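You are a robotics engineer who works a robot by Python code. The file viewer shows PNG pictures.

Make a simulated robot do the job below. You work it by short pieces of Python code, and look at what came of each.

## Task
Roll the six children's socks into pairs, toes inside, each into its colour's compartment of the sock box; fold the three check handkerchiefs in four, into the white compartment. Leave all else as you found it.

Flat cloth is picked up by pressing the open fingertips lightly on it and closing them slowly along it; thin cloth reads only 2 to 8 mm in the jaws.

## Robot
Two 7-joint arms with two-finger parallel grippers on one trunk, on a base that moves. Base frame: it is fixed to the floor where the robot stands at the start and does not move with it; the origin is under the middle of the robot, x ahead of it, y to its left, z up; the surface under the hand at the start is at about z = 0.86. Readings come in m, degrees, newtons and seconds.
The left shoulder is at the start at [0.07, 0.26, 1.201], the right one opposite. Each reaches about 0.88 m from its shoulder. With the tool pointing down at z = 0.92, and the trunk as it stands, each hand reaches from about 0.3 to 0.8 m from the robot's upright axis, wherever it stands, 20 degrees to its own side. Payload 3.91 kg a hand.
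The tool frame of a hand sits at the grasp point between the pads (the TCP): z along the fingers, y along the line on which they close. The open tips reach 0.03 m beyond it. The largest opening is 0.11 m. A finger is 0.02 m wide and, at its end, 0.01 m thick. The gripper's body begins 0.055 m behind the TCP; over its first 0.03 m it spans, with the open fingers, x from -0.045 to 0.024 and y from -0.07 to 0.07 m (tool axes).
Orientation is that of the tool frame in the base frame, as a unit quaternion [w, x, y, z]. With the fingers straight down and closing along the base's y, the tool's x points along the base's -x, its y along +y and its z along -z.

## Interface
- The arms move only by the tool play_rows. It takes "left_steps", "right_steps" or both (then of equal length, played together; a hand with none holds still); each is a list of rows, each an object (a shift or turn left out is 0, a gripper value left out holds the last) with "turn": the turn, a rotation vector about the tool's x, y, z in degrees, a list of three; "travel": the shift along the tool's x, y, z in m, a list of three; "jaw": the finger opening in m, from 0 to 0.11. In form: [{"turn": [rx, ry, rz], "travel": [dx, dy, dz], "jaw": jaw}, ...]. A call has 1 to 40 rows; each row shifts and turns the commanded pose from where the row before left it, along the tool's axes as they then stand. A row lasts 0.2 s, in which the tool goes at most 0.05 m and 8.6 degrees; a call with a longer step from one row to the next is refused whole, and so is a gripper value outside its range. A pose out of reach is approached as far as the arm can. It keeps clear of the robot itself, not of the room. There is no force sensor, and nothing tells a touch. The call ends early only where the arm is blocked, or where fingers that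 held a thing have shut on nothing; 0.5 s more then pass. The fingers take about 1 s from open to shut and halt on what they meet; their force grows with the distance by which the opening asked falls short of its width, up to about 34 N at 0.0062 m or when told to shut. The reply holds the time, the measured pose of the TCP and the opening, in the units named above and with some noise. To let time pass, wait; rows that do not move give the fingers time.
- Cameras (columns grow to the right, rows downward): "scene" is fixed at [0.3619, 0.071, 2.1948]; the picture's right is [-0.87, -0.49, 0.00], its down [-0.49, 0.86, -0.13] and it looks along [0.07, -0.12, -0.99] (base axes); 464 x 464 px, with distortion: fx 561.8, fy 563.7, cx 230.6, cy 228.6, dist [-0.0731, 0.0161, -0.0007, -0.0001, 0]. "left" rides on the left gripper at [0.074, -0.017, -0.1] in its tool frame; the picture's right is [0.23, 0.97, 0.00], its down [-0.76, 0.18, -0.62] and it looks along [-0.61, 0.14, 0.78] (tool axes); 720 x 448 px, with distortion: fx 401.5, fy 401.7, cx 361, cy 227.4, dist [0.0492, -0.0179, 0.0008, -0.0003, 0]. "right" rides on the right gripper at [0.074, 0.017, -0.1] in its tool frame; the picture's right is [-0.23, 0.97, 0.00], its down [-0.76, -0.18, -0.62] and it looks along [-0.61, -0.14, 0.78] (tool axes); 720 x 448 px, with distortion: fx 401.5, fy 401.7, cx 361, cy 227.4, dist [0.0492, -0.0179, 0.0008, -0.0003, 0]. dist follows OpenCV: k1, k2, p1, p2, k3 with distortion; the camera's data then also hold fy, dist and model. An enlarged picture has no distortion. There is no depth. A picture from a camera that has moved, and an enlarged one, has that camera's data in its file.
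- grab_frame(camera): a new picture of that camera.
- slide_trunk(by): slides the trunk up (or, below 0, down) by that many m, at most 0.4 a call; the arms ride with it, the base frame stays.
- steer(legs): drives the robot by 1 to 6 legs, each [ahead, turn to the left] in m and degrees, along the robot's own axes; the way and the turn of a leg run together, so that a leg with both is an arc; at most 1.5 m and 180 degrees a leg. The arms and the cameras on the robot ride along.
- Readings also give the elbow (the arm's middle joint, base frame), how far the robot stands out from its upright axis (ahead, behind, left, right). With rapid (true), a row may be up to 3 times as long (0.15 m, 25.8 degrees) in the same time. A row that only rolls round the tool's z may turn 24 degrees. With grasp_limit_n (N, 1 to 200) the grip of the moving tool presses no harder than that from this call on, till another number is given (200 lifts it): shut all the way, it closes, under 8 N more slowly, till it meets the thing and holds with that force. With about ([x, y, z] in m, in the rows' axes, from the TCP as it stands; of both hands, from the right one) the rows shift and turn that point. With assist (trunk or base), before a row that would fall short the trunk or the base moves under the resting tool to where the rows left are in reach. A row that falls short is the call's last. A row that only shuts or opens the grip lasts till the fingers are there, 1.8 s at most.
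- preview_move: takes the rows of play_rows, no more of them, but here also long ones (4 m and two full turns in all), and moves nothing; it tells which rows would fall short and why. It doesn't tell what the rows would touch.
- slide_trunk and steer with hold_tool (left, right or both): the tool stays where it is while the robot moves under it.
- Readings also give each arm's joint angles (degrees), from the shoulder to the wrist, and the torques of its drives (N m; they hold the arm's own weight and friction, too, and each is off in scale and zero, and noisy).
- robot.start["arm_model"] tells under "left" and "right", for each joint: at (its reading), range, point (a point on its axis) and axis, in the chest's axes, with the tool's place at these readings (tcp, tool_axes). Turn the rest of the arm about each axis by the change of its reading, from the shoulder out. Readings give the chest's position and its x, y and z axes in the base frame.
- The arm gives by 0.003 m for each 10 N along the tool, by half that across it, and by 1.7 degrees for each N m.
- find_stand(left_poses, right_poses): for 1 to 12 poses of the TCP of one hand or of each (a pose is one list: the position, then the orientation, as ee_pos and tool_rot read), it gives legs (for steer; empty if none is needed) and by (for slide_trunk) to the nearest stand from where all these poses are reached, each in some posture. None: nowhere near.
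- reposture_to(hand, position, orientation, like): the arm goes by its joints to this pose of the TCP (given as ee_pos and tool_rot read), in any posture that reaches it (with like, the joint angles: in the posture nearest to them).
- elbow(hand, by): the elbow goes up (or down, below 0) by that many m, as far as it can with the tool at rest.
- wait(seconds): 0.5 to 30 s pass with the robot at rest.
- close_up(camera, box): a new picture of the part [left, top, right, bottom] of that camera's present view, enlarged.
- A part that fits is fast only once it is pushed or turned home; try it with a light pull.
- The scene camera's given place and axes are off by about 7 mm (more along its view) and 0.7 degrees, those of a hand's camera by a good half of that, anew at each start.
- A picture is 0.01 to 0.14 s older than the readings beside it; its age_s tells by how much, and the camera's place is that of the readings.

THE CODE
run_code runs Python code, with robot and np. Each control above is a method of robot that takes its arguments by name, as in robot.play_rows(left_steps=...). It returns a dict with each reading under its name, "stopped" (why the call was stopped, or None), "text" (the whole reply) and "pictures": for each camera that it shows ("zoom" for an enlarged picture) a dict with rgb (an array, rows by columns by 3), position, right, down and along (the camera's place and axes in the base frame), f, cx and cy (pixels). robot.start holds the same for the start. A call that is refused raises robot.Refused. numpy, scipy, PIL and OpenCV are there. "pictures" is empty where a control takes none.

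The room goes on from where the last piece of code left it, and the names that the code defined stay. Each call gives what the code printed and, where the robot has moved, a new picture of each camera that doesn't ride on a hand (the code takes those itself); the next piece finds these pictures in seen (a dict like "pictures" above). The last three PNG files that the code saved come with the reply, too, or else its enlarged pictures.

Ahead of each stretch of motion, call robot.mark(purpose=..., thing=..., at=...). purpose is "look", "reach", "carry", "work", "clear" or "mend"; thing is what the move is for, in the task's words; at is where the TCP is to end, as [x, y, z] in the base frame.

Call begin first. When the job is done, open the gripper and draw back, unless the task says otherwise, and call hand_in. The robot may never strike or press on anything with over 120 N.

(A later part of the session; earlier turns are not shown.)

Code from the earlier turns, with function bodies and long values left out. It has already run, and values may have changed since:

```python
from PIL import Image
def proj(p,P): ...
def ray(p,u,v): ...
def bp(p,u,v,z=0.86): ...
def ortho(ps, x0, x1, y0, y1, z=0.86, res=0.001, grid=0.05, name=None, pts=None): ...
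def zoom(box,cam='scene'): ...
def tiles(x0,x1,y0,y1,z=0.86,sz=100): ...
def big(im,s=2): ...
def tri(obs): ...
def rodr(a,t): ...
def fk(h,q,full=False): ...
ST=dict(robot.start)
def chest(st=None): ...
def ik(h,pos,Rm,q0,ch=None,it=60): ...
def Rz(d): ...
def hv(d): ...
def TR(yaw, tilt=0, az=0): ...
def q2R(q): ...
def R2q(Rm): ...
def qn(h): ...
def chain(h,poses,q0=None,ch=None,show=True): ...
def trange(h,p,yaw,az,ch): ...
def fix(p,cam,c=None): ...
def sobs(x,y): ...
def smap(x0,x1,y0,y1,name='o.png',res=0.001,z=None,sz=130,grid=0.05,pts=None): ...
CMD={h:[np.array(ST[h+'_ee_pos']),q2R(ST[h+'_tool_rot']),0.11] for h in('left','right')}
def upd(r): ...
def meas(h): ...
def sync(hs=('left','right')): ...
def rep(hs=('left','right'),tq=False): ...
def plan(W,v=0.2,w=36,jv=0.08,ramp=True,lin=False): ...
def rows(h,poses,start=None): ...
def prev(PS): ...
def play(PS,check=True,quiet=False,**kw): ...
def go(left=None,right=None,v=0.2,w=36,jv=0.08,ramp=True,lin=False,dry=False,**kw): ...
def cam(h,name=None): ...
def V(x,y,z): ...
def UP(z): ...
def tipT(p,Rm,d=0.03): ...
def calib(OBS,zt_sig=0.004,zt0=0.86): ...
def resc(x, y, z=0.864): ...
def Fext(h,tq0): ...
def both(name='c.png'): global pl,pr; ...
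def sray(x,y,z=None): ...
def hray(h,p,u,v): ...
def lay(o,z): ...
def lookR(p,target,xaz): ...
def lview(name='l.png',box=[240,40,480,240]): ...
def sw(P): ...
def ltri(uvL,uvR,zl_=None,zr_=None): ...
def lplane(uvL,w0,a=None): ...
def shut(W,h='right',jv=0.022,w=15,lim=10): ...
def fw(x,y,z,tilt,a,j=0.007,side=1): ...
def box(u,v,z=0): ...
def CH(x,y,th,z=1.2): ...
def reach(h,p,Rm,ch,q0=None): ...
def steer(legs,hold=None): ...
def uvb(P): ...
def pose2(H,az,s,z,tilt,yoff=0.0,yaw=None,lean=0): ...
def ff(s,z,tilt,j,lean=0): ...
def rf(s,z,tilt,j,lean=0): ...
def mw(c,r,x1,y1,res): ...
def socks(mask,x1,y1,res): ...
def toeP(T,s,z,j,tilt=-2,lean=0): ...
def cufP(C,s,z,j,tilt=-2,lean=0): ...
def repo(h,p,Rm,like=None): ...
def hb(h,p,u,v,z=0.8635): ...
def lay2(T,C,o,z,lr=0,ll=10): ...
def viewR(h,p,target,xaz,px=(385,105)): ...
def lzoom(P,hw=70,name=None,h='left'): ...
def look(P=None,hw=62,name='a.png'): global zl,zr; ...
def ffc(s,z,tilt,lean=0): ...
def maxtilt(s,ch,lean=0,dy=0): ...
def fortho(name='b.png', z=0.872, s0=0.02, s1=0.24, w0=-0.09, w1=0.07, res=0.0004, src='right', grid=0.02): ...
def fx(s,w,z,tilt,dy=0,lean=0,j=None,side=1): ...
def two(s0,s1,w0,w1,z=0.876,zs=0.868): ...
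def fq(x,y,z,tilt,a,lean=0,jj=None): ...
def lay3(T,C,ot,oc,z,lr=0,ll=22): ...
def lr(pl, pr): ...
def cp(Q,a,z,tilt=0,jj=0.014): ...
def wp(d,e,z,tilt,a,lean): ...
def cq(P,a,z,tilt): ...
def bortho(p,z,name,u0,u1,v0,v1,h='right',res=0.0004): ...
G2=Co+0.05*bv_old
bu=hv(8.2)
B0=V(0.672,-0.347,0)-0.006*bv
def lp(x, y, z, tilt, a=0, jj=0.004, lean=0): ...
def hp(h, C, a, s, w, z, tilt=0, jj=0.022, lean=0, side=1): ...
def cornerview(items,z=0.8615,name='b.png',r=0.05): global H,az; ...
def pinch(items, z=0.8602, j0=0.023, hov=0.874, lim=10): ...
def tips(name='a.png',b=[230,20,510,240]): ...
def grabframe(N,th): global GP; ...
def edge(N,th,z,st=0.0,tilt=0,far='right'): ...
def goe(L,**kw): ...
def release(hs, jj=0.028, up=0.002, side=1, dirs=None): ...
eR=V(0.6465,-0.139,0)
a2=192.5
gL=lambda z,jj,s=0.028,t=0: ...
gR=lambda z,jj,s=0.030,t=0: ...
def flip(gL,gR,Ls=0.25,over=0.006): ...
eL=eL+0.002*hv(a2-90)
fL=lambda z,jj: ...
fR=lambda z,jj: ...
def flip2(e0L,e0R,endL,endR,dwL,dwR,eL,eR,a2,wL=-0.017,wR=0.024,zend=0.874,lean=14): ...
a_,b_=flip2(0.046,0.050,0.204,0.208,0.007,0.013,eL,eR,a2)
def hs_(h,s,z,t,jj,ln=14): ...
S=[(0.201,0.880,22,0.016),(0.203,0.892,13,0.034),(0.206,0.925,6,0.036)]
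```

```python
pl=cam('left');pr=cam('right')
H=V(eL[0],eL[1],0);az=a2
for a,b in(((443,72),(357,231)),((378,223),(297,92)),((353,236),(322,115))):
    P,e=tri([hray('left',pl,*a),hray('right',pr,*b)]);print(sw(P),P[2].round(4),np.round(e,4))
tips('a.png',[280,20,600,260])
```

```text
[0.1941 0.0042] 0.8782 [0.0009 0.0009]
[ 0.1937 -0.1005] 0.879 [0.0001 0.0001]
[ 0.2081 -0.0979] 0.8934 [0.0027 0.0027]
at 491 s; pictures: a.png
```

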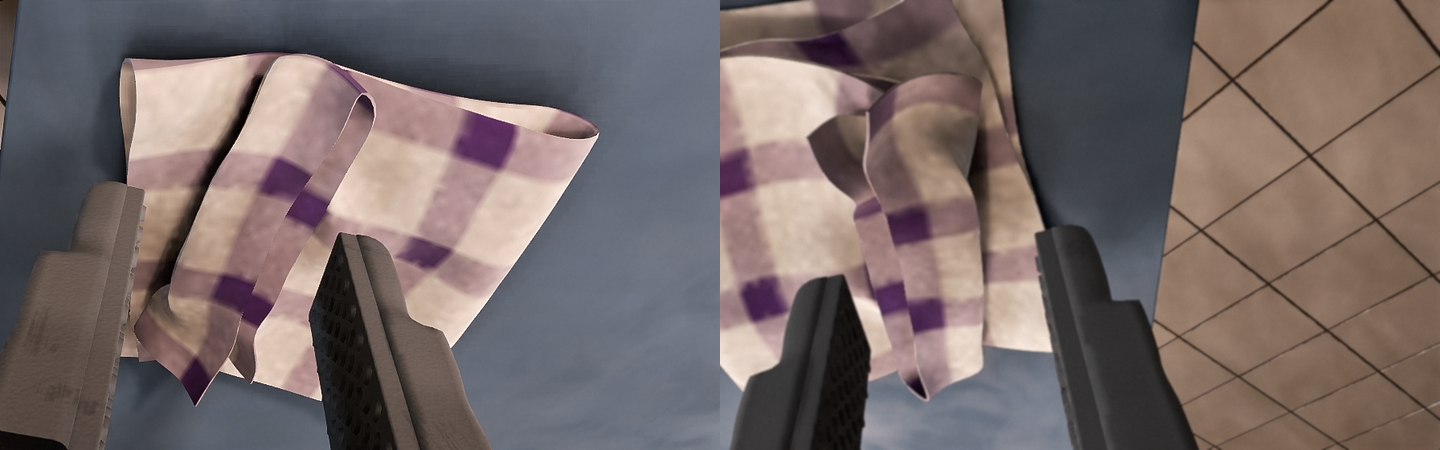

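```python
robot.mark(purpose='work',thing='purple handkerchief',at=hs_('right',0.166,0.865,-2,0.07)[0].tolist())
def both_s(S,**kw): return go(left=[hs_('left',*s) for s in S],right=[hs_('right',s[0]-0.004,*s[1:]) for s in S],**kw)
both_s([(0.172,0.905,0,0.012),(0.166,0.88,-2,0.008),(0.166,0.8645,-3,0.008)],v=0.08,w=25,jv=0.06)
both_s([(0.166,0.8645,-2,0.045),(0.166,0.8645,-1,0.076)],jv=0.05,ramp=False,lin=True,quiet=True)
tips('b.png',[160,0,640,300])
both_s([(0.166,0.885,0,0.074),(0.166,0.925,0,0.05)],v=0.08,jv=0.06)
both()
smap(0.33,0.62,-0.25,0.03,name='o.png',res=0.0005,sz=100,grid=0.02,z=0.866)
```

```text
left t=493.4 [ 0.4505 -0.0574  0.8936] err mm [-1.2  0.8 -0.2] deg [-0.1 -0.  -0.1] jaw 0.0109 q [102, 11, -121, 96, -48, 16, 71] [21.9, -0.06, 6.2, -0.28, 0.31, -0.31, 0.04]
  right t=493.4 [ 0.4755 -0.1465  0.8946] err mm [-0.1 -0.1  0.8] deg [-0.1 -0.1  0.1] jaw 0.0104 q [100, 13, -116, 107, -51, 0, 110] [18.82, 1.03, 6.53, -0.7, 0.52, 0.15, 0.16]
  left t=496.8 [ 0.4291 -0.0621  0.9539] err mm [-0.6  1.  -0.2] deg [0.1 0.1 0. ] jaw 0.0504 q [109, 14, -117, 107, -50, 14, 77] [21.45, -0.7, 7.04, -1.12, 0.46, -0.3, -0.04]
  right t=496.8 [ 0.4533 -0.1509  0.9537] err mm [-0.3  0.4 -0.4] deg [0.  0.1 0. ] jaw 0.0501 q [107, 12, -111, 115, -55, 1, 119] [18.14, 2.51, 7.05, -1.84, 0.64, 0.01, 0.24]
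at 497 s; pictures: scene, b.png, c.png, o.png
```

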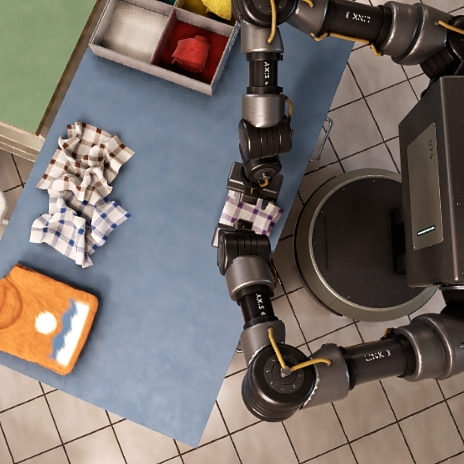

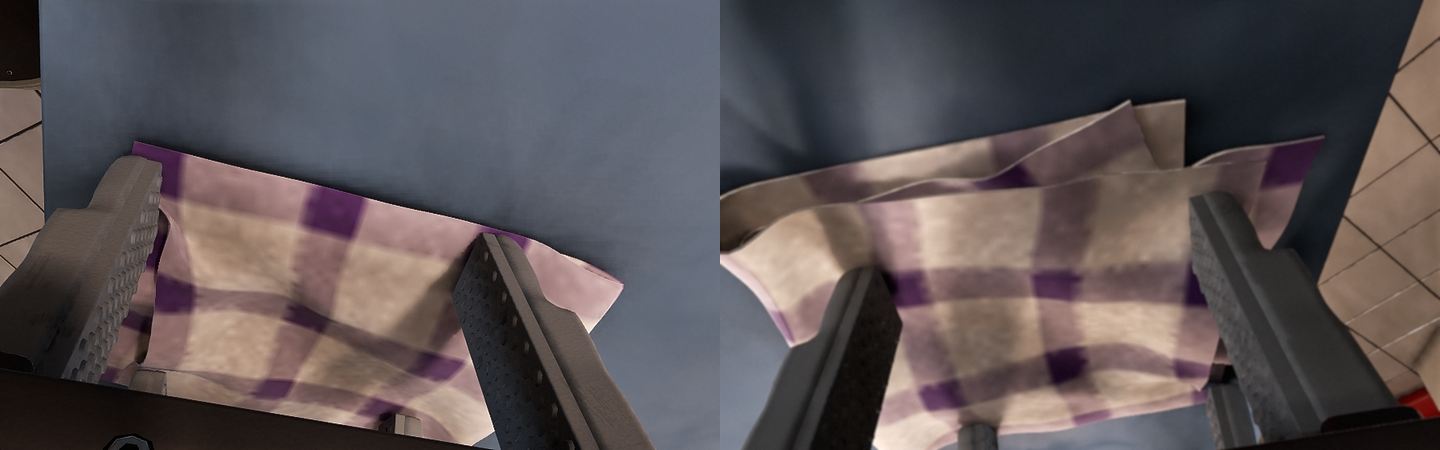

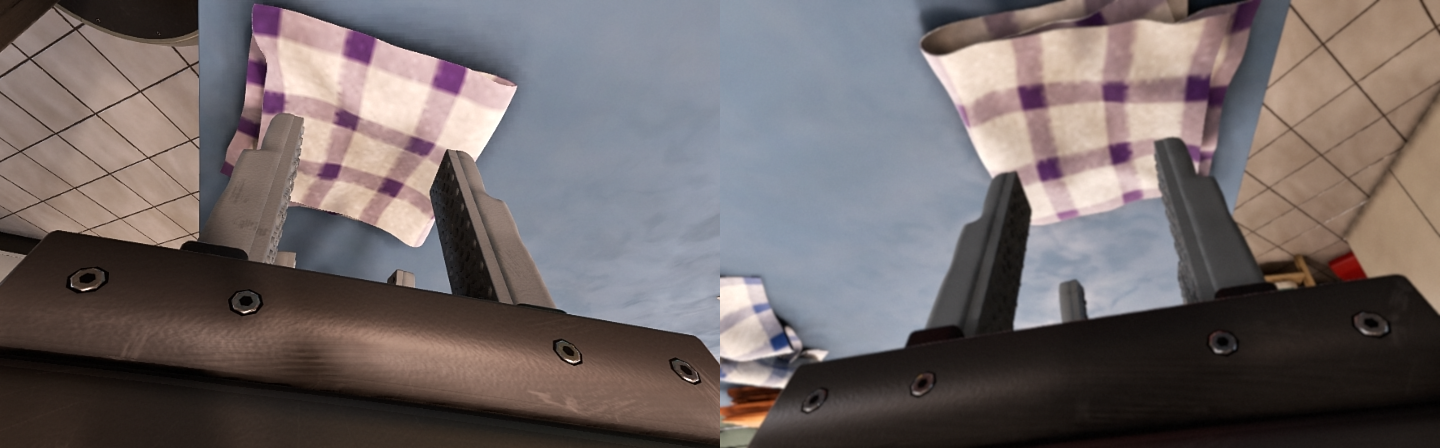

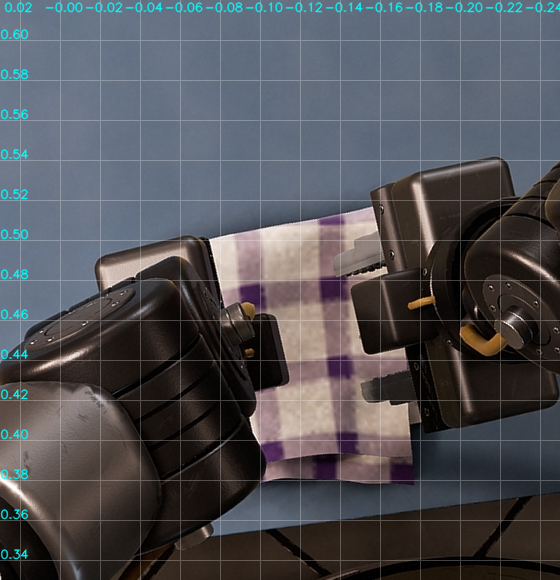

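```python
pv=V(0.47,0.13,0.99);Rv=viewR('left',pv,V(0.47,-0.11,0.875),95)
sp=V(0.505,-0.108,0)
robot.mark(purpose='reach',thing='purple handkerchief',at=(sp+UP(0.89)).tolist())
go(left=[(V(0.44,0.02,0.98),None,0.08),(pv,Rv,0.11)],right=[cp(V(0.50,-0.135,0),192.5,0.93,-3,0.045),cp(sp+V(0.03,0,0),192.5,0.925,-8,0.04)],v=0.16,w=36)
smap(0.33,0.62,-0.25,0.03,name='o.png',res=0.0004,sz=90,grid=0.02,z=0.866)
z=lzoom(V(0.445,-0.115,0.87),110,'a.png')
```

```text
left t=499.4 [0.4694 0.1305 0.9894] err mm [-0.6  0.5 -0.6] deg [-0.1  0.  -0.2] jaw 0.11 q [99, 13, -145, 44, -38, 96, 32] [26.58, -0.85, 3.01, -3.62, 0.15, 0.26, 0.04]
  right t=499.4 [ 0.539  -0.1071  0.9539] err mm [-0.1 -0.  -0.8] deg [-0.  -0.1  0.1] jaw 0.0389 q [107, 0, -120, 77, -63, 30, 96] [21.88, 3.14, 7.3, -3.85, 0.35, 0.23, 0.29]
at 499 s; pictures: scene, o.png, a.png
```

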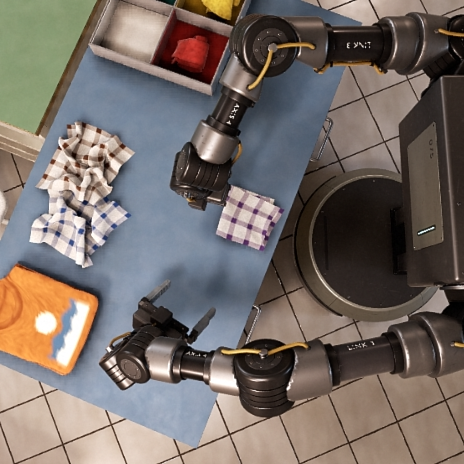

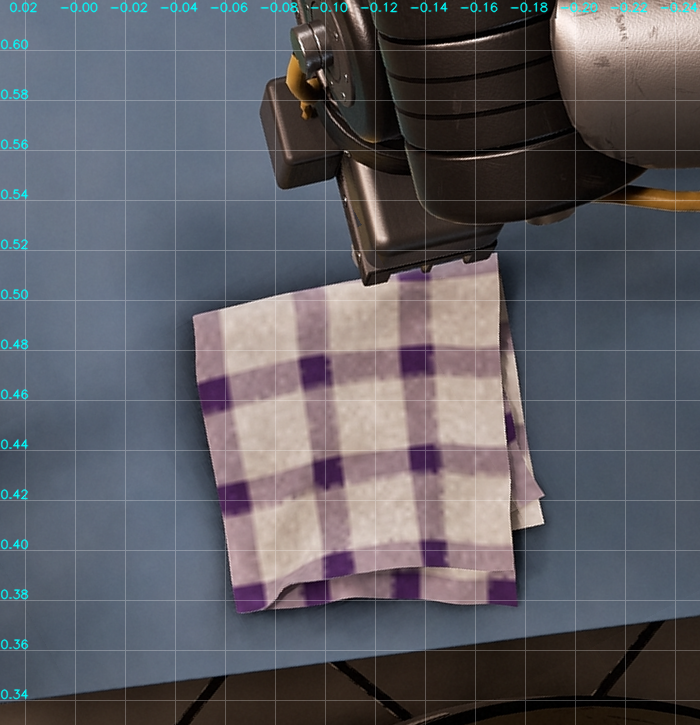

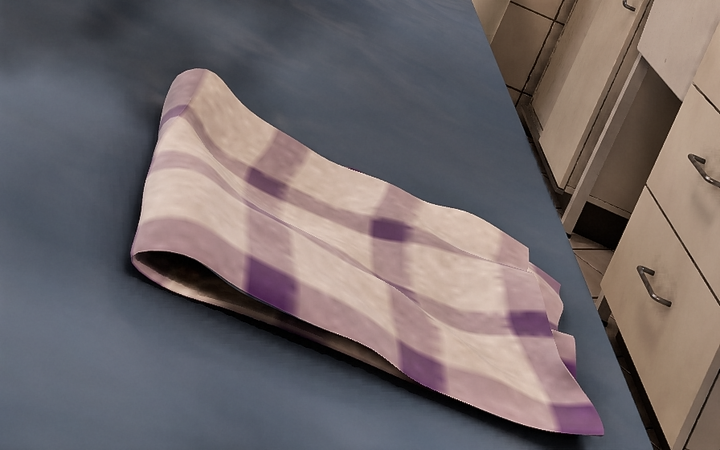

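```python
H=V(0.3895,-0.1705,0);az=164
robot.mark(purpose='mend',thing='purple handkerchief',at=ff(0,0.861,0,0.02)[0].tolist())
go(right=[ff(-0.03,0.915,-2,0.042),ff(0,0.885,0,0.042)],v=0.12,w=36,quiet=True)
fortho('b.png',z=0.862,s0=-0.09,s1=0.04,w0=-0.04,w1=0.06,res=0.00025)
go(right=[ff(0,0.870,0,0.042),ff(0,0.8577,0.2,0.042)],v=0.05)
tips('c.png',[200,0,560,260])
```

```text
right t=502.9 [ 0.4096 -0.1761  0.8919] err mm [0.  0.2 4.1] deg [ 0.1 -0.5 -0. ] jaw 0.042 q [100, 1, -113, 114, -66, 0, 156] [13.67, 1.49, 4.08, -0.71, 0.43, 0.21, 0.25]
at 503 s; pictures: scene, b.png, c.png
```

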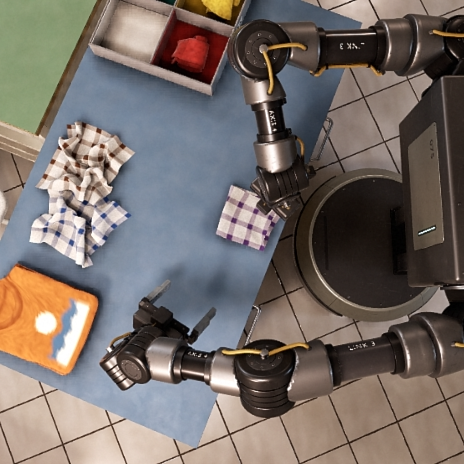

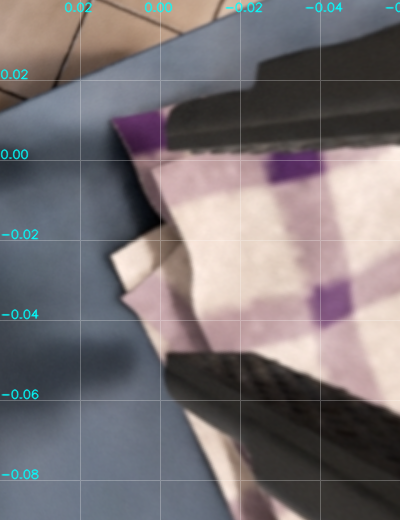

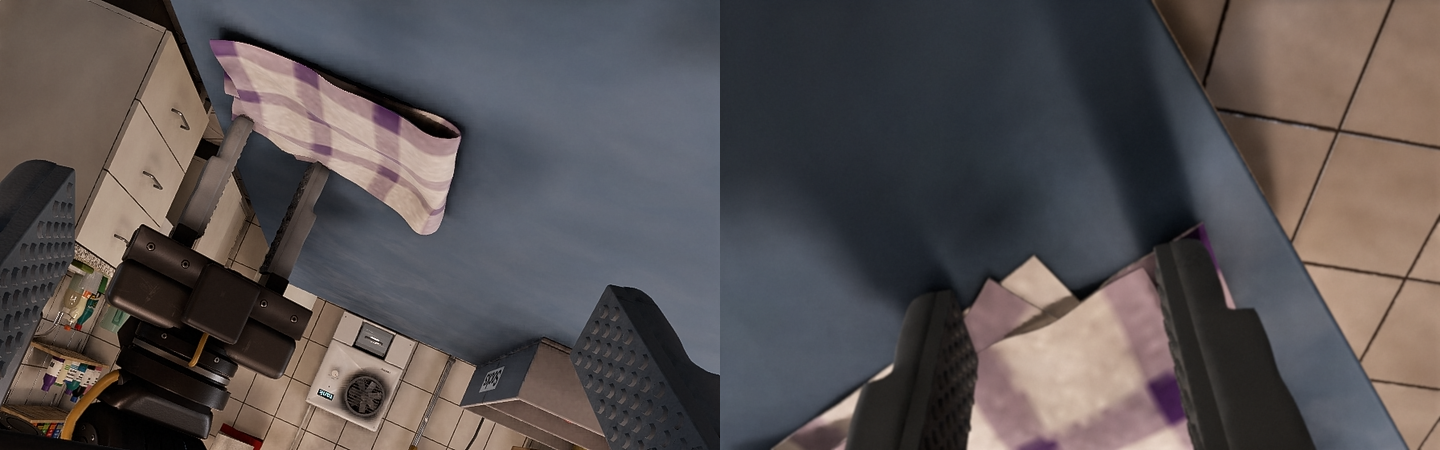

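```python
go(right=[ff(0,0.8577,0.2,0.021)],jv=0.022,ramp=False,lin=True,grasp_limit_n=16)
z1=zoom([220,20,520,240],'right')
go(right=[ff(0,0.875,0,0.021),ff(-0.05,0.915,-3,0.03),cp(sp+V(0.025,0,0),190,0.915,-8,0.04)],v=0.12,w=36,grasp_limit_n=200)
smap(0.33,0.62,-0.25,0.03,name='o.png',res=0.0004,sz=90,grid=0.02,z=0.866)
z=lzoom(V(0.445,-0.115,0.87),110);Image.fromarray(np.hstack([z['rgb'][::-1,::-1][:450],z1['rgb'][:450]])).save('a.png')
```

```text
right t=504.6 [ 0.4001 -0.173   0.892 ] err mm [0.6 0.4 4.3] deg [ 0.3 -0.5 -0.1] jaw 0.0207 q [100, 0, -112, 114, -66, 0, 158] [13.66, -0.32, 3.86, 0.27, 0.66, 0.4, 0.19]
  right t=507.2 [ 0.5337 -0.1071  0.9441] err mm [-0.4  0.2 -0.6] deg [-0.   0.2  0.1] jaw 0.0389 q [106, 0, -119, 78, -63, 29, 99] [22.65, 3.23, 6.67, -3.46, 0.32, 0.3, 0.24]
at 507 s; pictures: scene, o.png, a.png
```

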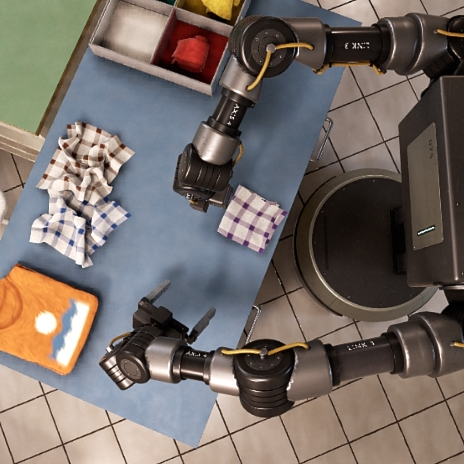

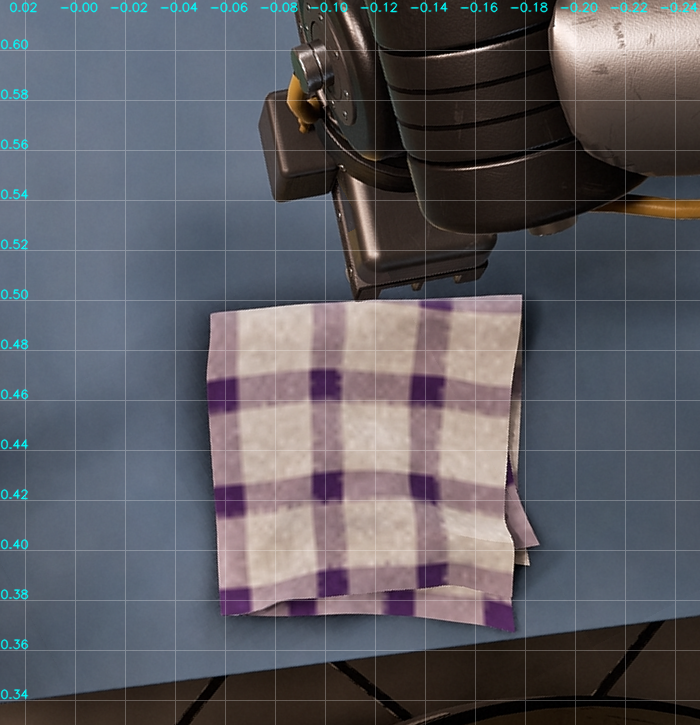

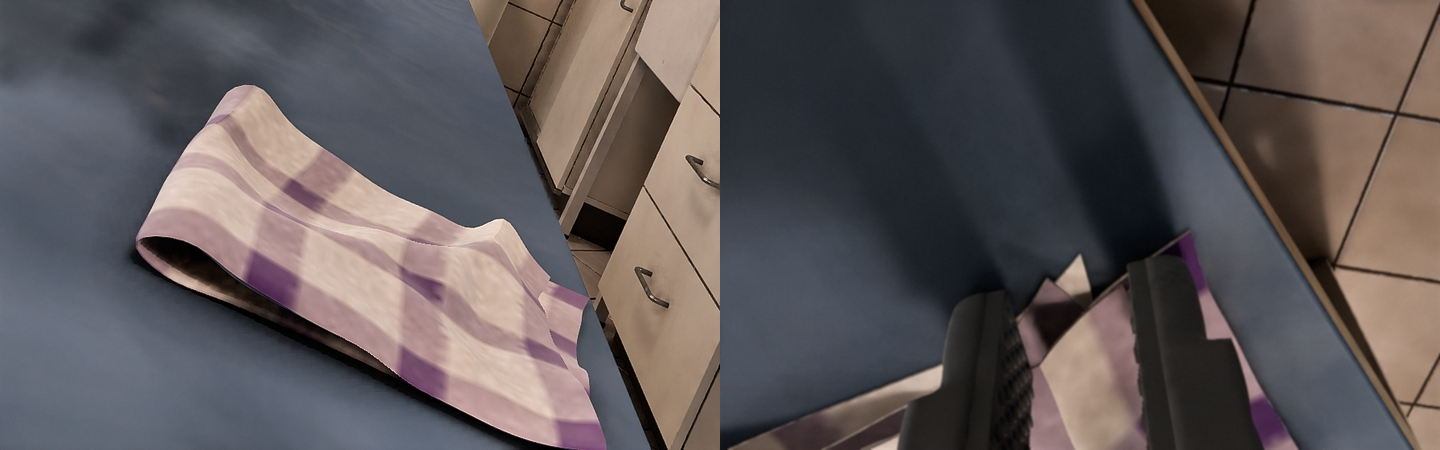

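```python
H=V(0.5015,-0.160,0);az=183
robot.mark(purpose='mend',thing='purple handkerchief',at=rf(-0.002,0.862,-10,0.014)[0].tolist())
go(right=[rf(-0.003,0.895,-7,0.036),rf(-0.002,0.8635,-4.5,0.036)],v=0.09,w=30,quiet=True)
z0=lzoom(V(0.46,-0.14,0.87),90)
go(right=[rf(-0.002,0.8638,-9,0.015)],jv=0.025,w=12,ramp=False,lin=True)
z1=lzoom(V(0.46,-0.14,0.87),90)
go(right=[rf(-0.010,0.876,-12,0.022),rf(-0.012,0.90,-8,0.03),cp(sp+V(0.025,-0.005,0),186,0.912,-8,0.036)],v=0.09,w=30)
smap(0.33,0.62,-0.25,0.03,name='o.png',res=0.0004,sz=90,grid=0.02,z=0.866)
Image.fromarray(np.hstack([z0['rgb'][::-1,::-1][:450],z1['rgb'][::-1,::-1][:450]])).save('a.png')
```

```text
right t=510.4 [ 0.5007 -0.1599  0.8937] err mm [-0.1  0.1 -0.9] deg [0.  0.2 0.2] jaw 0.0132 q [100, 8, -117, 94, -60, 17, 113] [20.81, 1.93, 7.07, -2.59, 0.28, 0.32, 0.12]
  right t=512.4 [ 0.5335 -0.1122  0.9412] err mm [-0.7  0.4 -0.5] deg [-0.1 -0.1  0.1] jaw 0.0342 q [105, 1, -118, 80, -63, 27, 104] [21.38, 2.32, 7.31, -2.97, 0.3, 0.32, 0.2]
at 512 s; pictures: scene, o.png, a.png
```

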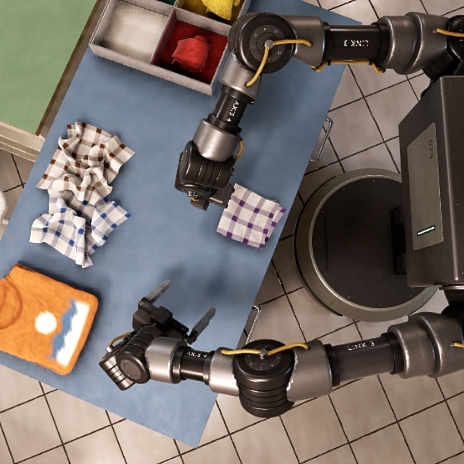

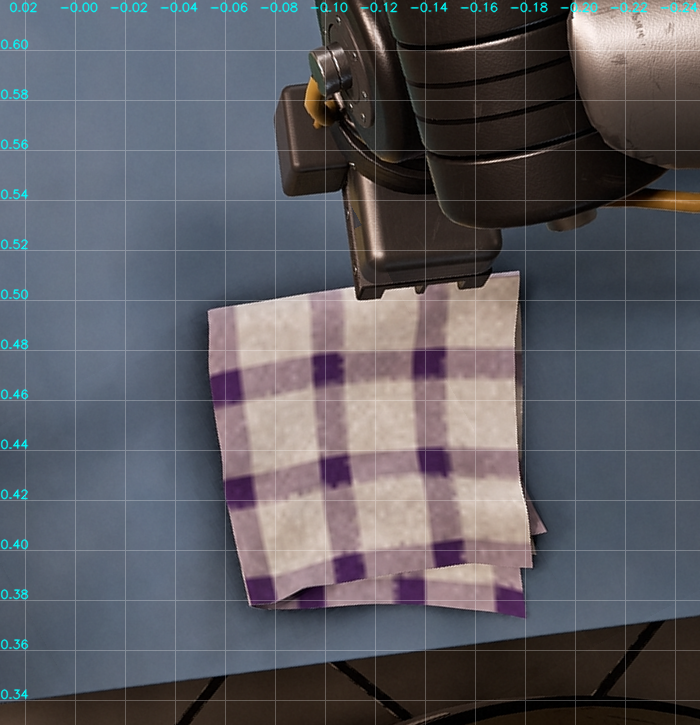

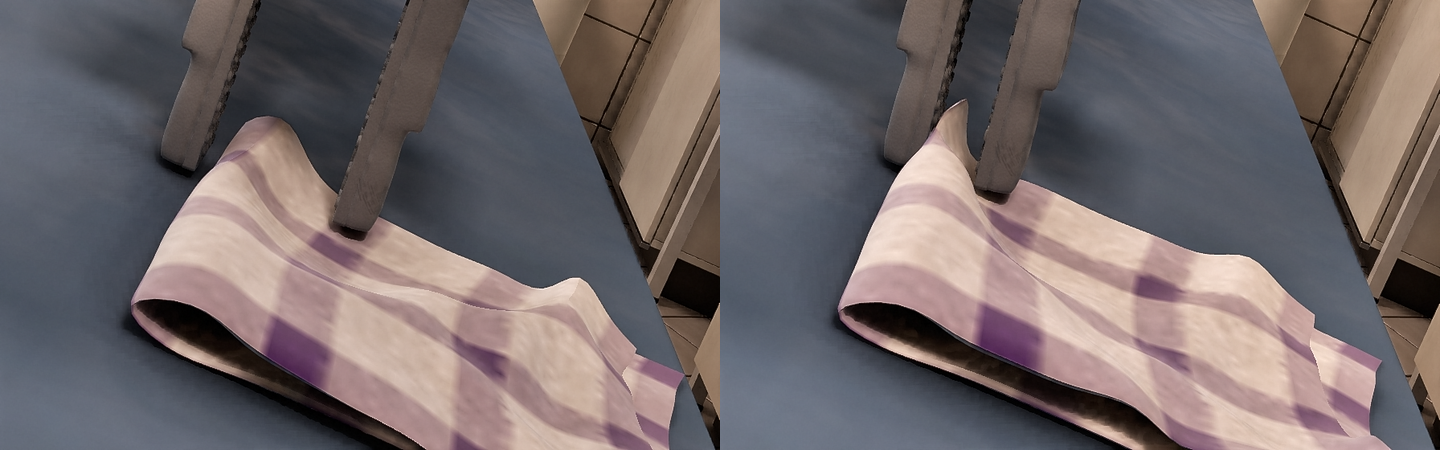

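```python
H=V(0.5045,-0.1155,0);az=187.3
robot.mark(purpose='reach',thing='purple handkerchief',at=ff(0.027,0.863,-2,0.032)[0].tolist())
go(right=[ff(0.027,0.89,-3,0.033),ff(0.027,0.8626,-2.5,0.033)],v=0.08,w=30)
shut([ff(0.027,0.8626,-3,0.022),ff(0.027,0.863,-2,0.012)],lim=10)
z0=lzoom(V(0.47,-0.115,0.875),90)
j=0.003
robot.mark(purpose='carry',thing='purple handkerchief',at=box(0.277,0.085,0.90).tolist())
go(right=[ffc(0.035,0.89,0),ffc(0.045,0.94,3),ffc(0.03,0.995,5)],v=0.1,w=30)
z1=lzoom(V(0.475,-0.12,0.945),125)
Image.fromarray(np.hstack([z0['rgb'][::-1,::-1][:450],z1['rgb'][::-1,::-1][:450]])).save('a.png')
cam('right','b.png');
```

```text
right t=514.0 [ 0.4952 -0.1163  0.8915] err mm [-0.2  0.4 -0.4] deg [ 0.2  0.1 -0.1] jaw 0.0342 q [100, 0, -117, 89, -62, 13, 112] [20.1, 1.32, 6.22, -3.03, 0.2, 0.19, 0.09]
  right t=516.0 [ 0.4844 -0.118   0.8928] err mm [-0.3  0.   0. ] deg [-0.1 -0.1 -0.1] jaw 0.0109 q [101, 0, -116, 91, -62, 12, 114] [20.13, 3.16, 7.05, -2.53, 0.25, 0.25, 0.09]
  right t=518.0 [ 0.4728 -0.1196  1.025 ] err mm [-0.8 -0.1 -0. ] deg [ 0.2 -0.  -0.1] jaw 0.0098 q [116, 0, -109, 100, -70, 18, 122] [18.95, 4.43, 7.51, -3.46, 0.08, 0.0, 0.35]
at 519 s; pictures: scene, a.png, b.png
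```

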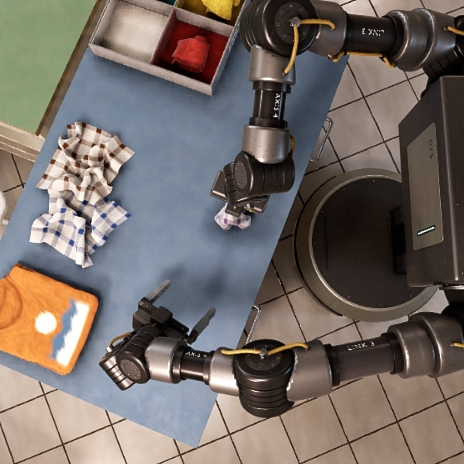

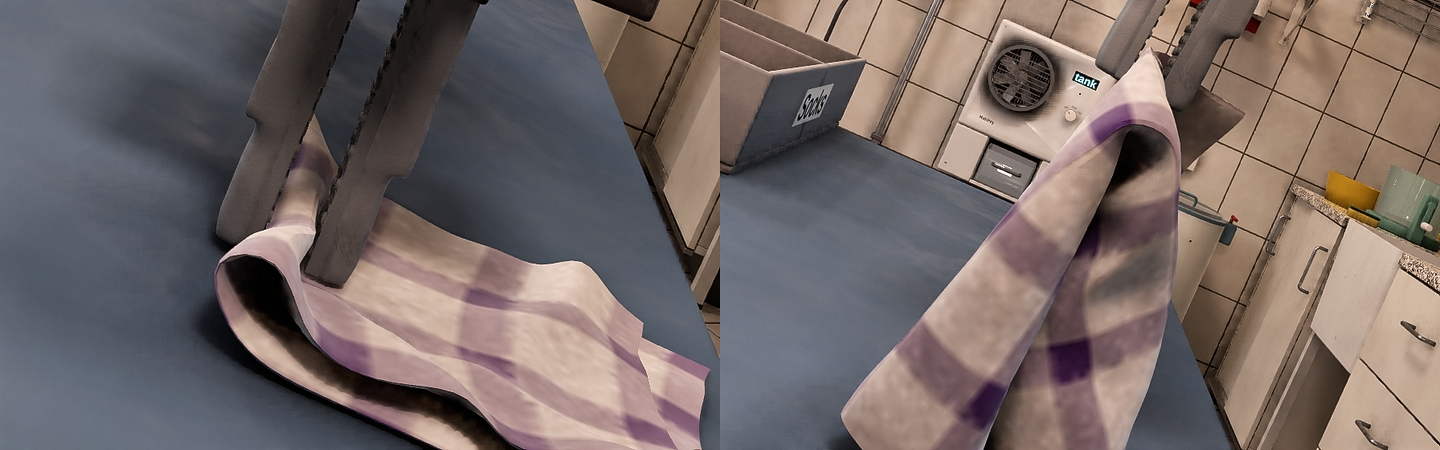

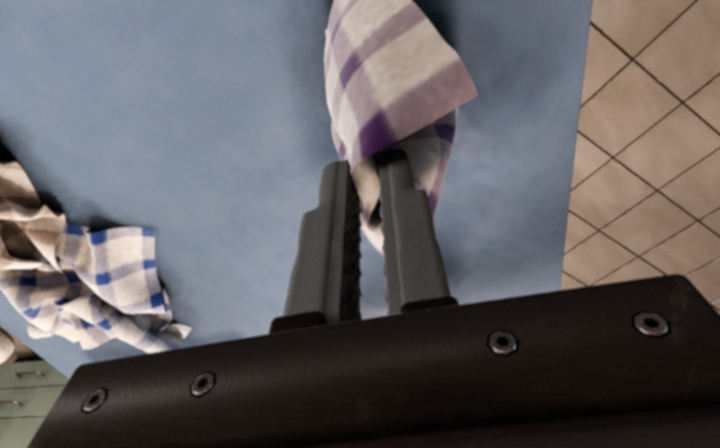

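```python
z1=lzoom(V(0.475,-0.12,0.935),190,'a.png')
p=cam('left','c.png')
smap(0.38,0.58,-0.22,-0.02,name='o.png',res=0.0003,sz=80,grid=0.02,z=0.92)
print(ST['right_gripper_width'],CMD['right'][2])
```

```text
0.0098 0.0
at 519 s; pictures: a.png, c.png, o.png
```

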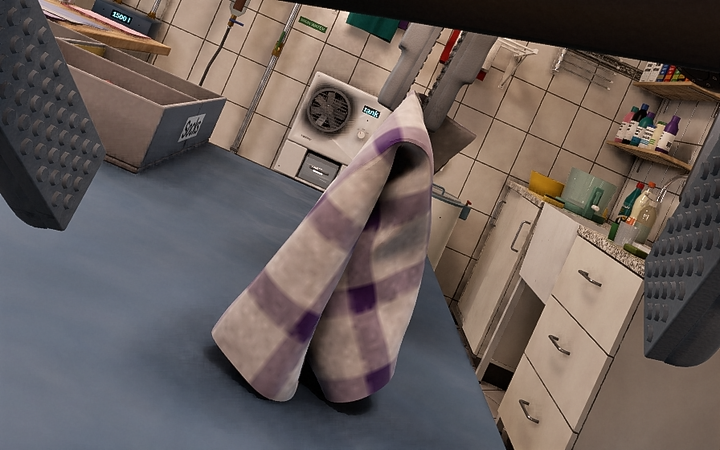

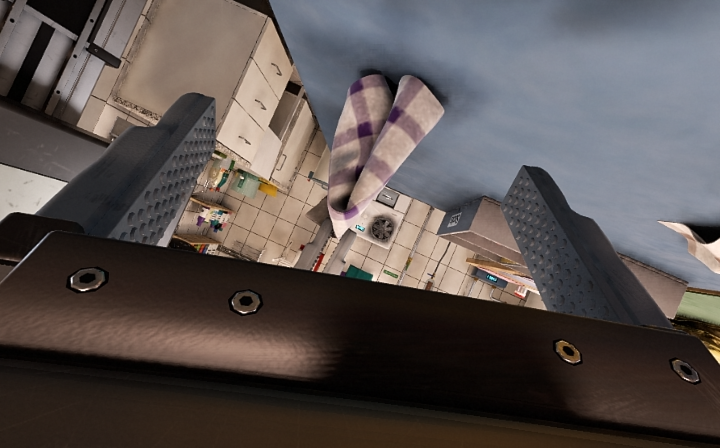

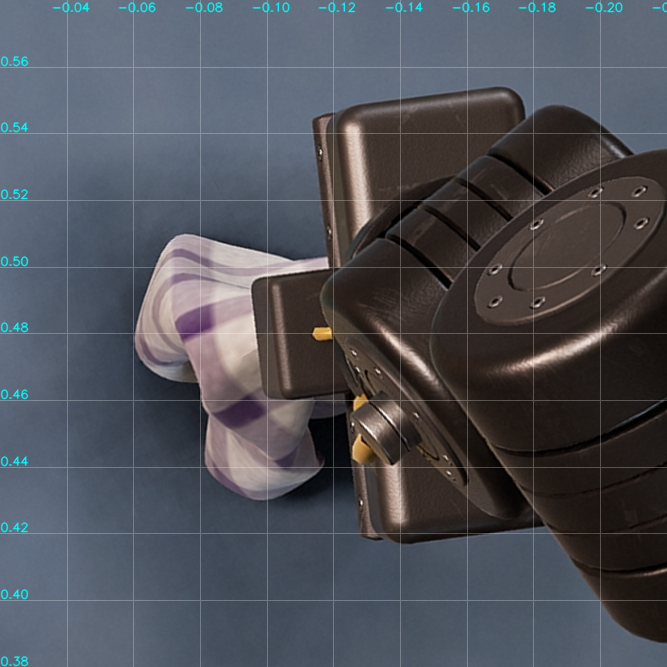

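```python
j=0.0098
robot.mark(purpose='mend',thing='purple handkerchief',at=ffc(-0.09,0.87,-15)[0].tolist())
go(right=[ffc(0.0,0.965,0),ffc(-0.045,0.915,-8),ffc(-0.085,0.880,-15),ffc(-0.11,0.872,-18)],v=0.09,w=30)
z1=lzoom(V(0.55,-0.115,0.875),130,'a.png')
smap(0.40,0.70,-0.25,0.03,name='o.png',res=0.0004,sz=90,grid=0.02,z=0.866)
```

```text
right t=522.5 [ 0.6269 -0.0996  0.8985] err mm [-0.5  0.2 -0.5] deg [0.3 0.  0. ] jaw 0.0098 q [94, -12, -146, 34, -58, 65, 79] [24.36, 1.73, 1.75, -6.08, 0.07, 0.38, 0.15]
at 523 s; pictures: scene, a.png, o.png
```

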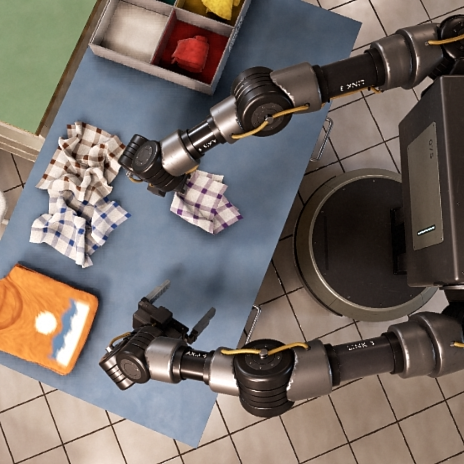

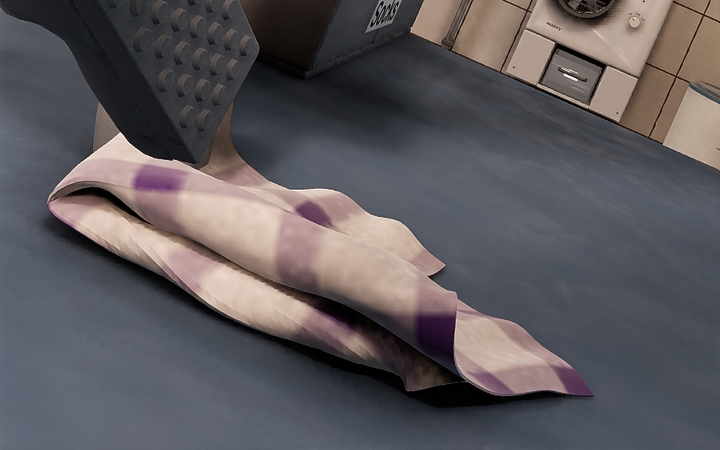

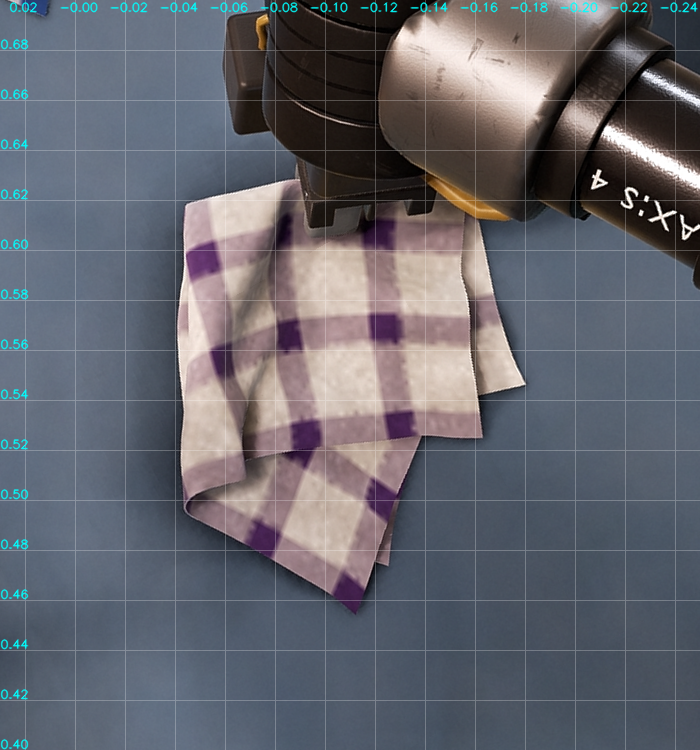

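```python
CMD['right'][2]=0.0098
Gh=box(0.1595,0.21,0);print(Gh,G2)
B_home=B0.copy();dB=V(0.423-0.672,-0.298+0.347,0)
robot.mark(purpose='clear',thing='purple handkerchief',at=ff(-0.10,0.93,-5,0.034)[0].tolist())
go(right=[ff(-0.108,0.878,-12,0.03),ff(-0.10,0.92,-5,0.034)],v=0.08,w=30,jv=0.06,grasp_limit_n=200,quiet=True)
robot.mark(purpose='reach',thing='sock box',at=(Gh+UP(0.925)).tolist())
go(right=[cp(V(0.70,-0.30,0),188,0.985,0,0.034),cp(Gh-0.012*bu,188.2,0.96,3,0.034),cp(Gh,188.2,0.928,1,0.034)],v=0.2,w=30)
p=cam('right','a.png');bortho(p,0.917,'c.png',0.04,0.30,0.10,0.32)
smap(0.40,0.70,-0.25,0.03,name='o.png',res=0.0004,sz=90,grid=0.02,z=0.864)
```

```text
[ 0.85896561 -0.52616504  0.        ] [ 0.85526642 -0.53116856  0.        ]
  right t=528.0 [ 0.8584 -0.5267  0.9574] err mm [-0.  -0.5 -0.6] deg [ 0.   0.1 -0.1] jaw 0.0339 q [104, 36, -138, 42, -69, 36, 29] [22.88, -2.01, 4.01, -4.94, 0.28, 0.16, 0.19]
at 528 s; pictures: scene, a.png, c.png, o.png
```

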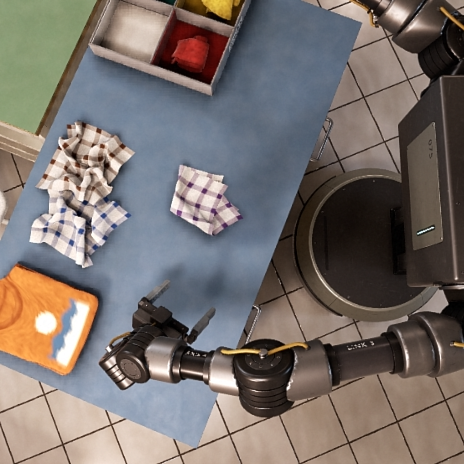

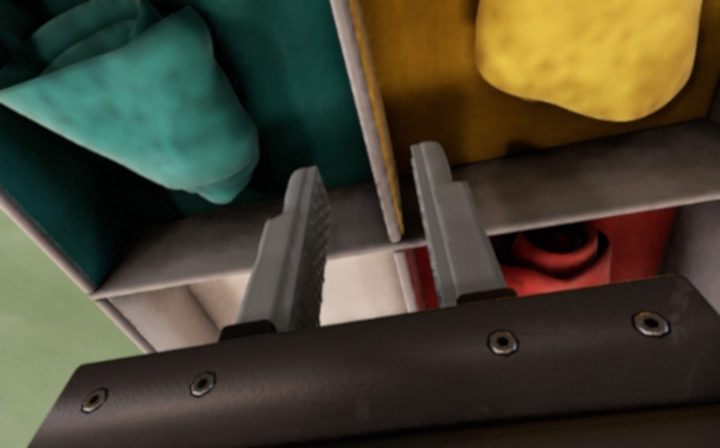

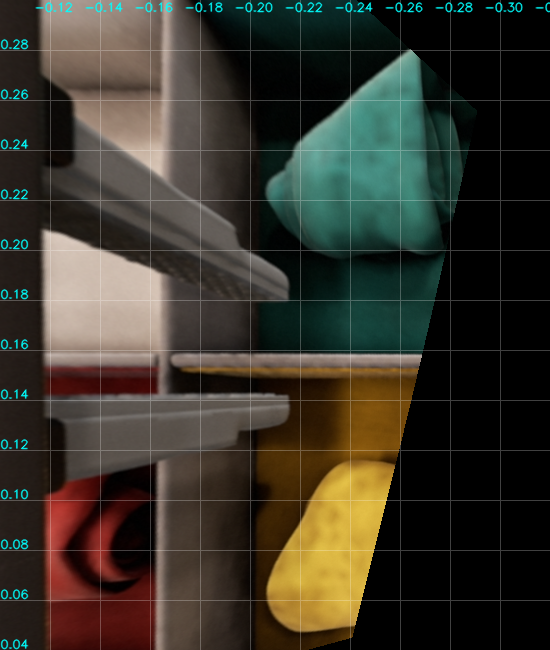

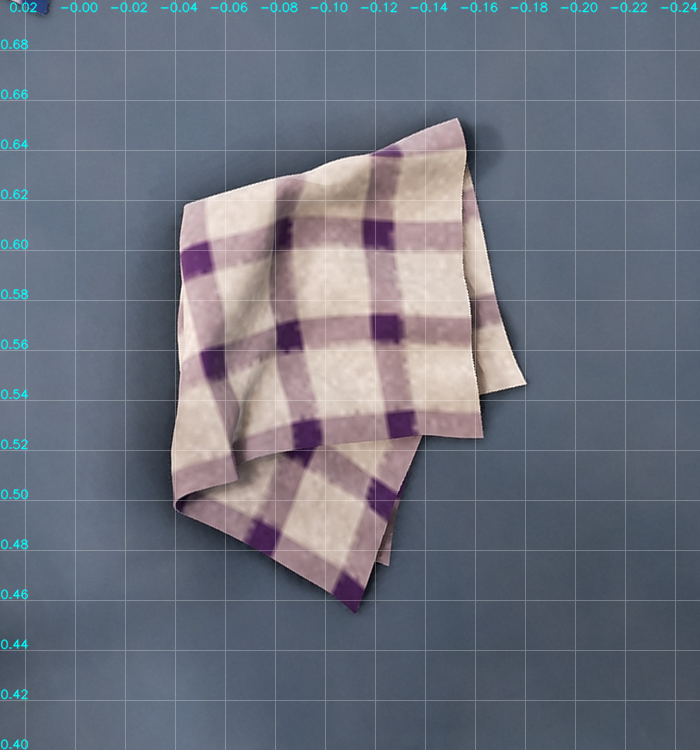

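```python
import inspect
smap(0.3,1.1,-0.75,0.5,'o.png',res=0.0013)
pr=cam('right','a.png')
print(CMD['right'])
```

```text
[array([ 0.85844739, -0.52623971,  0.95799543]), array([[ 1.42628934e-01, -9.89625483e-01,  1.72739771e-02],
       [-9.89776231e-01, -1.42607211e-01,  2.48921812e-03],
       [-1.73472348e-18, -1.74524064e-02, -9.99847695e-01]]), 0.034]
at 528 s; pictures: o.png, a.png
```

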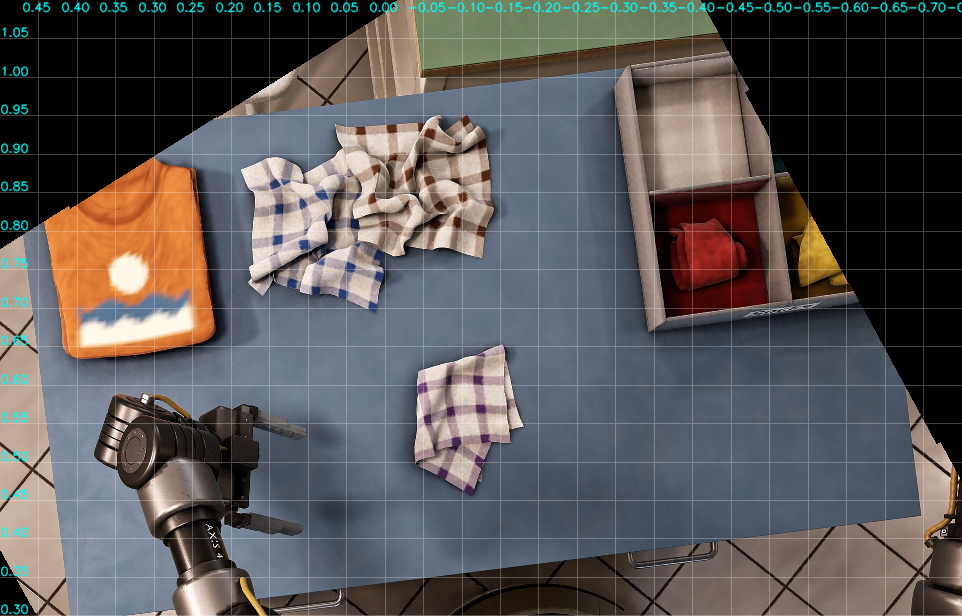

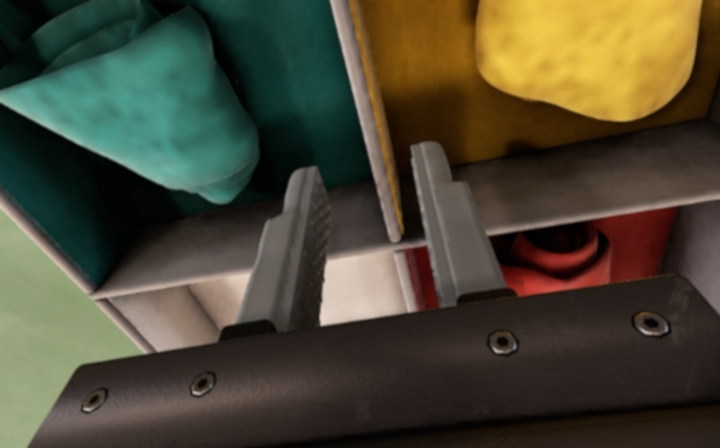

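```python
print(B_home)
Gh2=Gh-0.0035*bu
robot.mark(purpose='reach',thing='sock box',at=[float(Gh2[0]),float(Gh2[1]),0.925])
go(right=[cp(Gh2,188.2,0.922,1,0.024),cp(Gh2,188.2,0.895,1,0.02)],v=0.08)
go(right=[(None,None,0.0)],ramp=False,jv=0.2,grasp_limit_n=20)
pr=cam('right','a.png')
```

```text
[ 0.67114423 -0.34106134  0.        ]
  right t=529.1 [ 0.8555 -0.5268  0.9238] err mm [ 0.5 -0.1 -1.2] deg [ 0.   0.1 -0.1] jaw 0.0199 q [99, 38, -132, 42, -69, 31, 29] [22.72, -0.8, 4.26, -4.46, 0.21, 0.22, 0.07]
  right t=530.3 [ 0.8548 -0.5264  0.9237] err mm [-0.2  0.3 -1.3] deg [-0.   0.6 -0.2] jaw 0.005 q [99, 37, -133, 41, -69, 32, 28] [21.86, -1.3, 4.62, -3.81, -0.02, 0.35, 0.2]
at 531 s; pictures: scene, a.png
```

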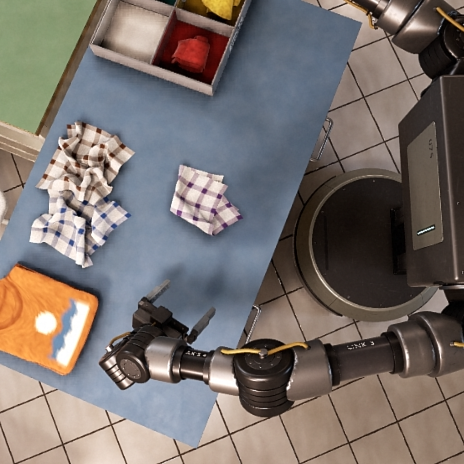

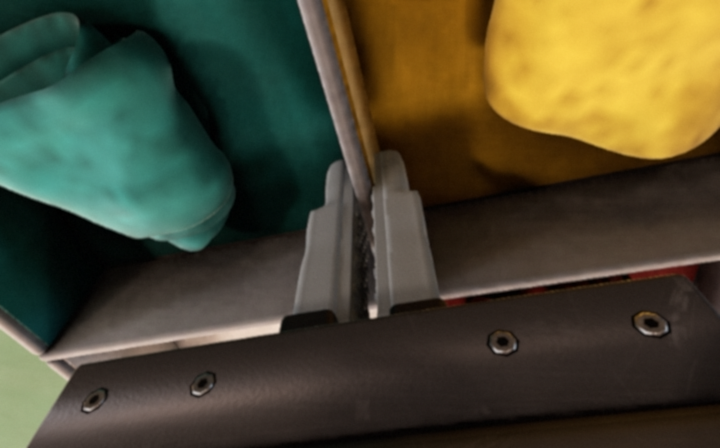

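```python
Gn=Gh2+dB
robot.mark(purpose='work',thing='sock box',at=[float(Gn[0]),float(Gn[1]),0.925])
p,Rm,_=CMD['right']
go(right=[(p+dB*0.5+UP(0.0015),Rm,None),(p+dB+UP(0.0005),Rm,None)],v=0.07)
pr=cam('right','a.png')
smap(0.3,1.0,-0.75,0.2,'o.png',res=0.001,z=0.917)
```

```text
right t=535.1 [ 0.6064 -0.4786  0.9237] err mm [ 0.4 -0.9 -1.8] deg [-0.4  0.6  0.2] jaw 0.005 q [106, 59, -116, 122, -76, 1, 82] [15.68, -3.82, 7.73, -0.75, 0.17, -0.1, 0.32]
at 539 s; pictures: scene, a.png, o.png
```

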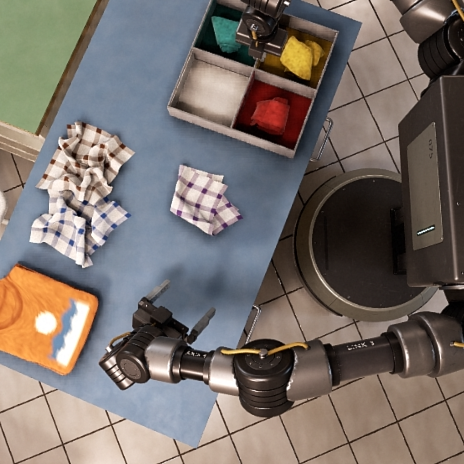

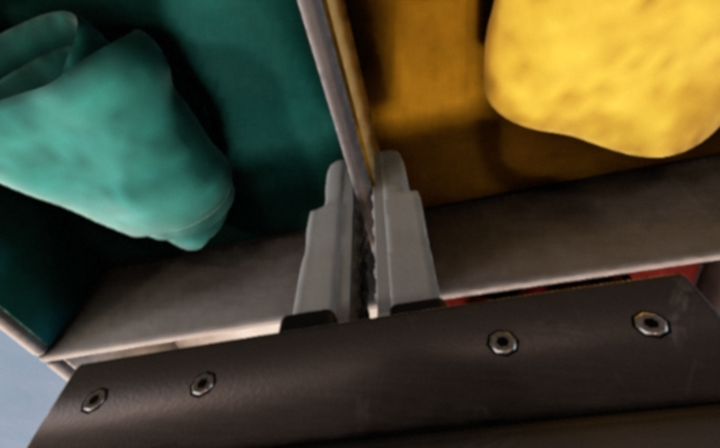

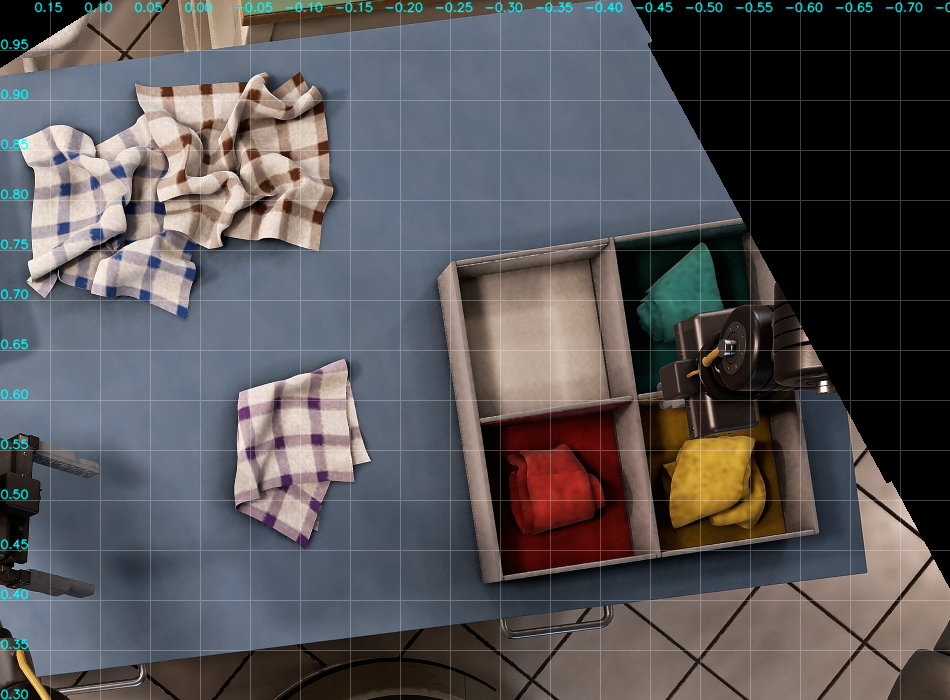

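```python
B0=B_home+dB+V(-0.002,-0.002,0)
GRIP_NEAR=(CMD['right'][0].copy(),CMD['right'][1].copy())
smap(0.40,0.70,-0.24,0.04,'o.png',res=0.0004,sz=80,z=0.864,grid=0.02)
pl=cam('left','a.png')
```

```text
at 539 s; pictures: o.png, a.png
```

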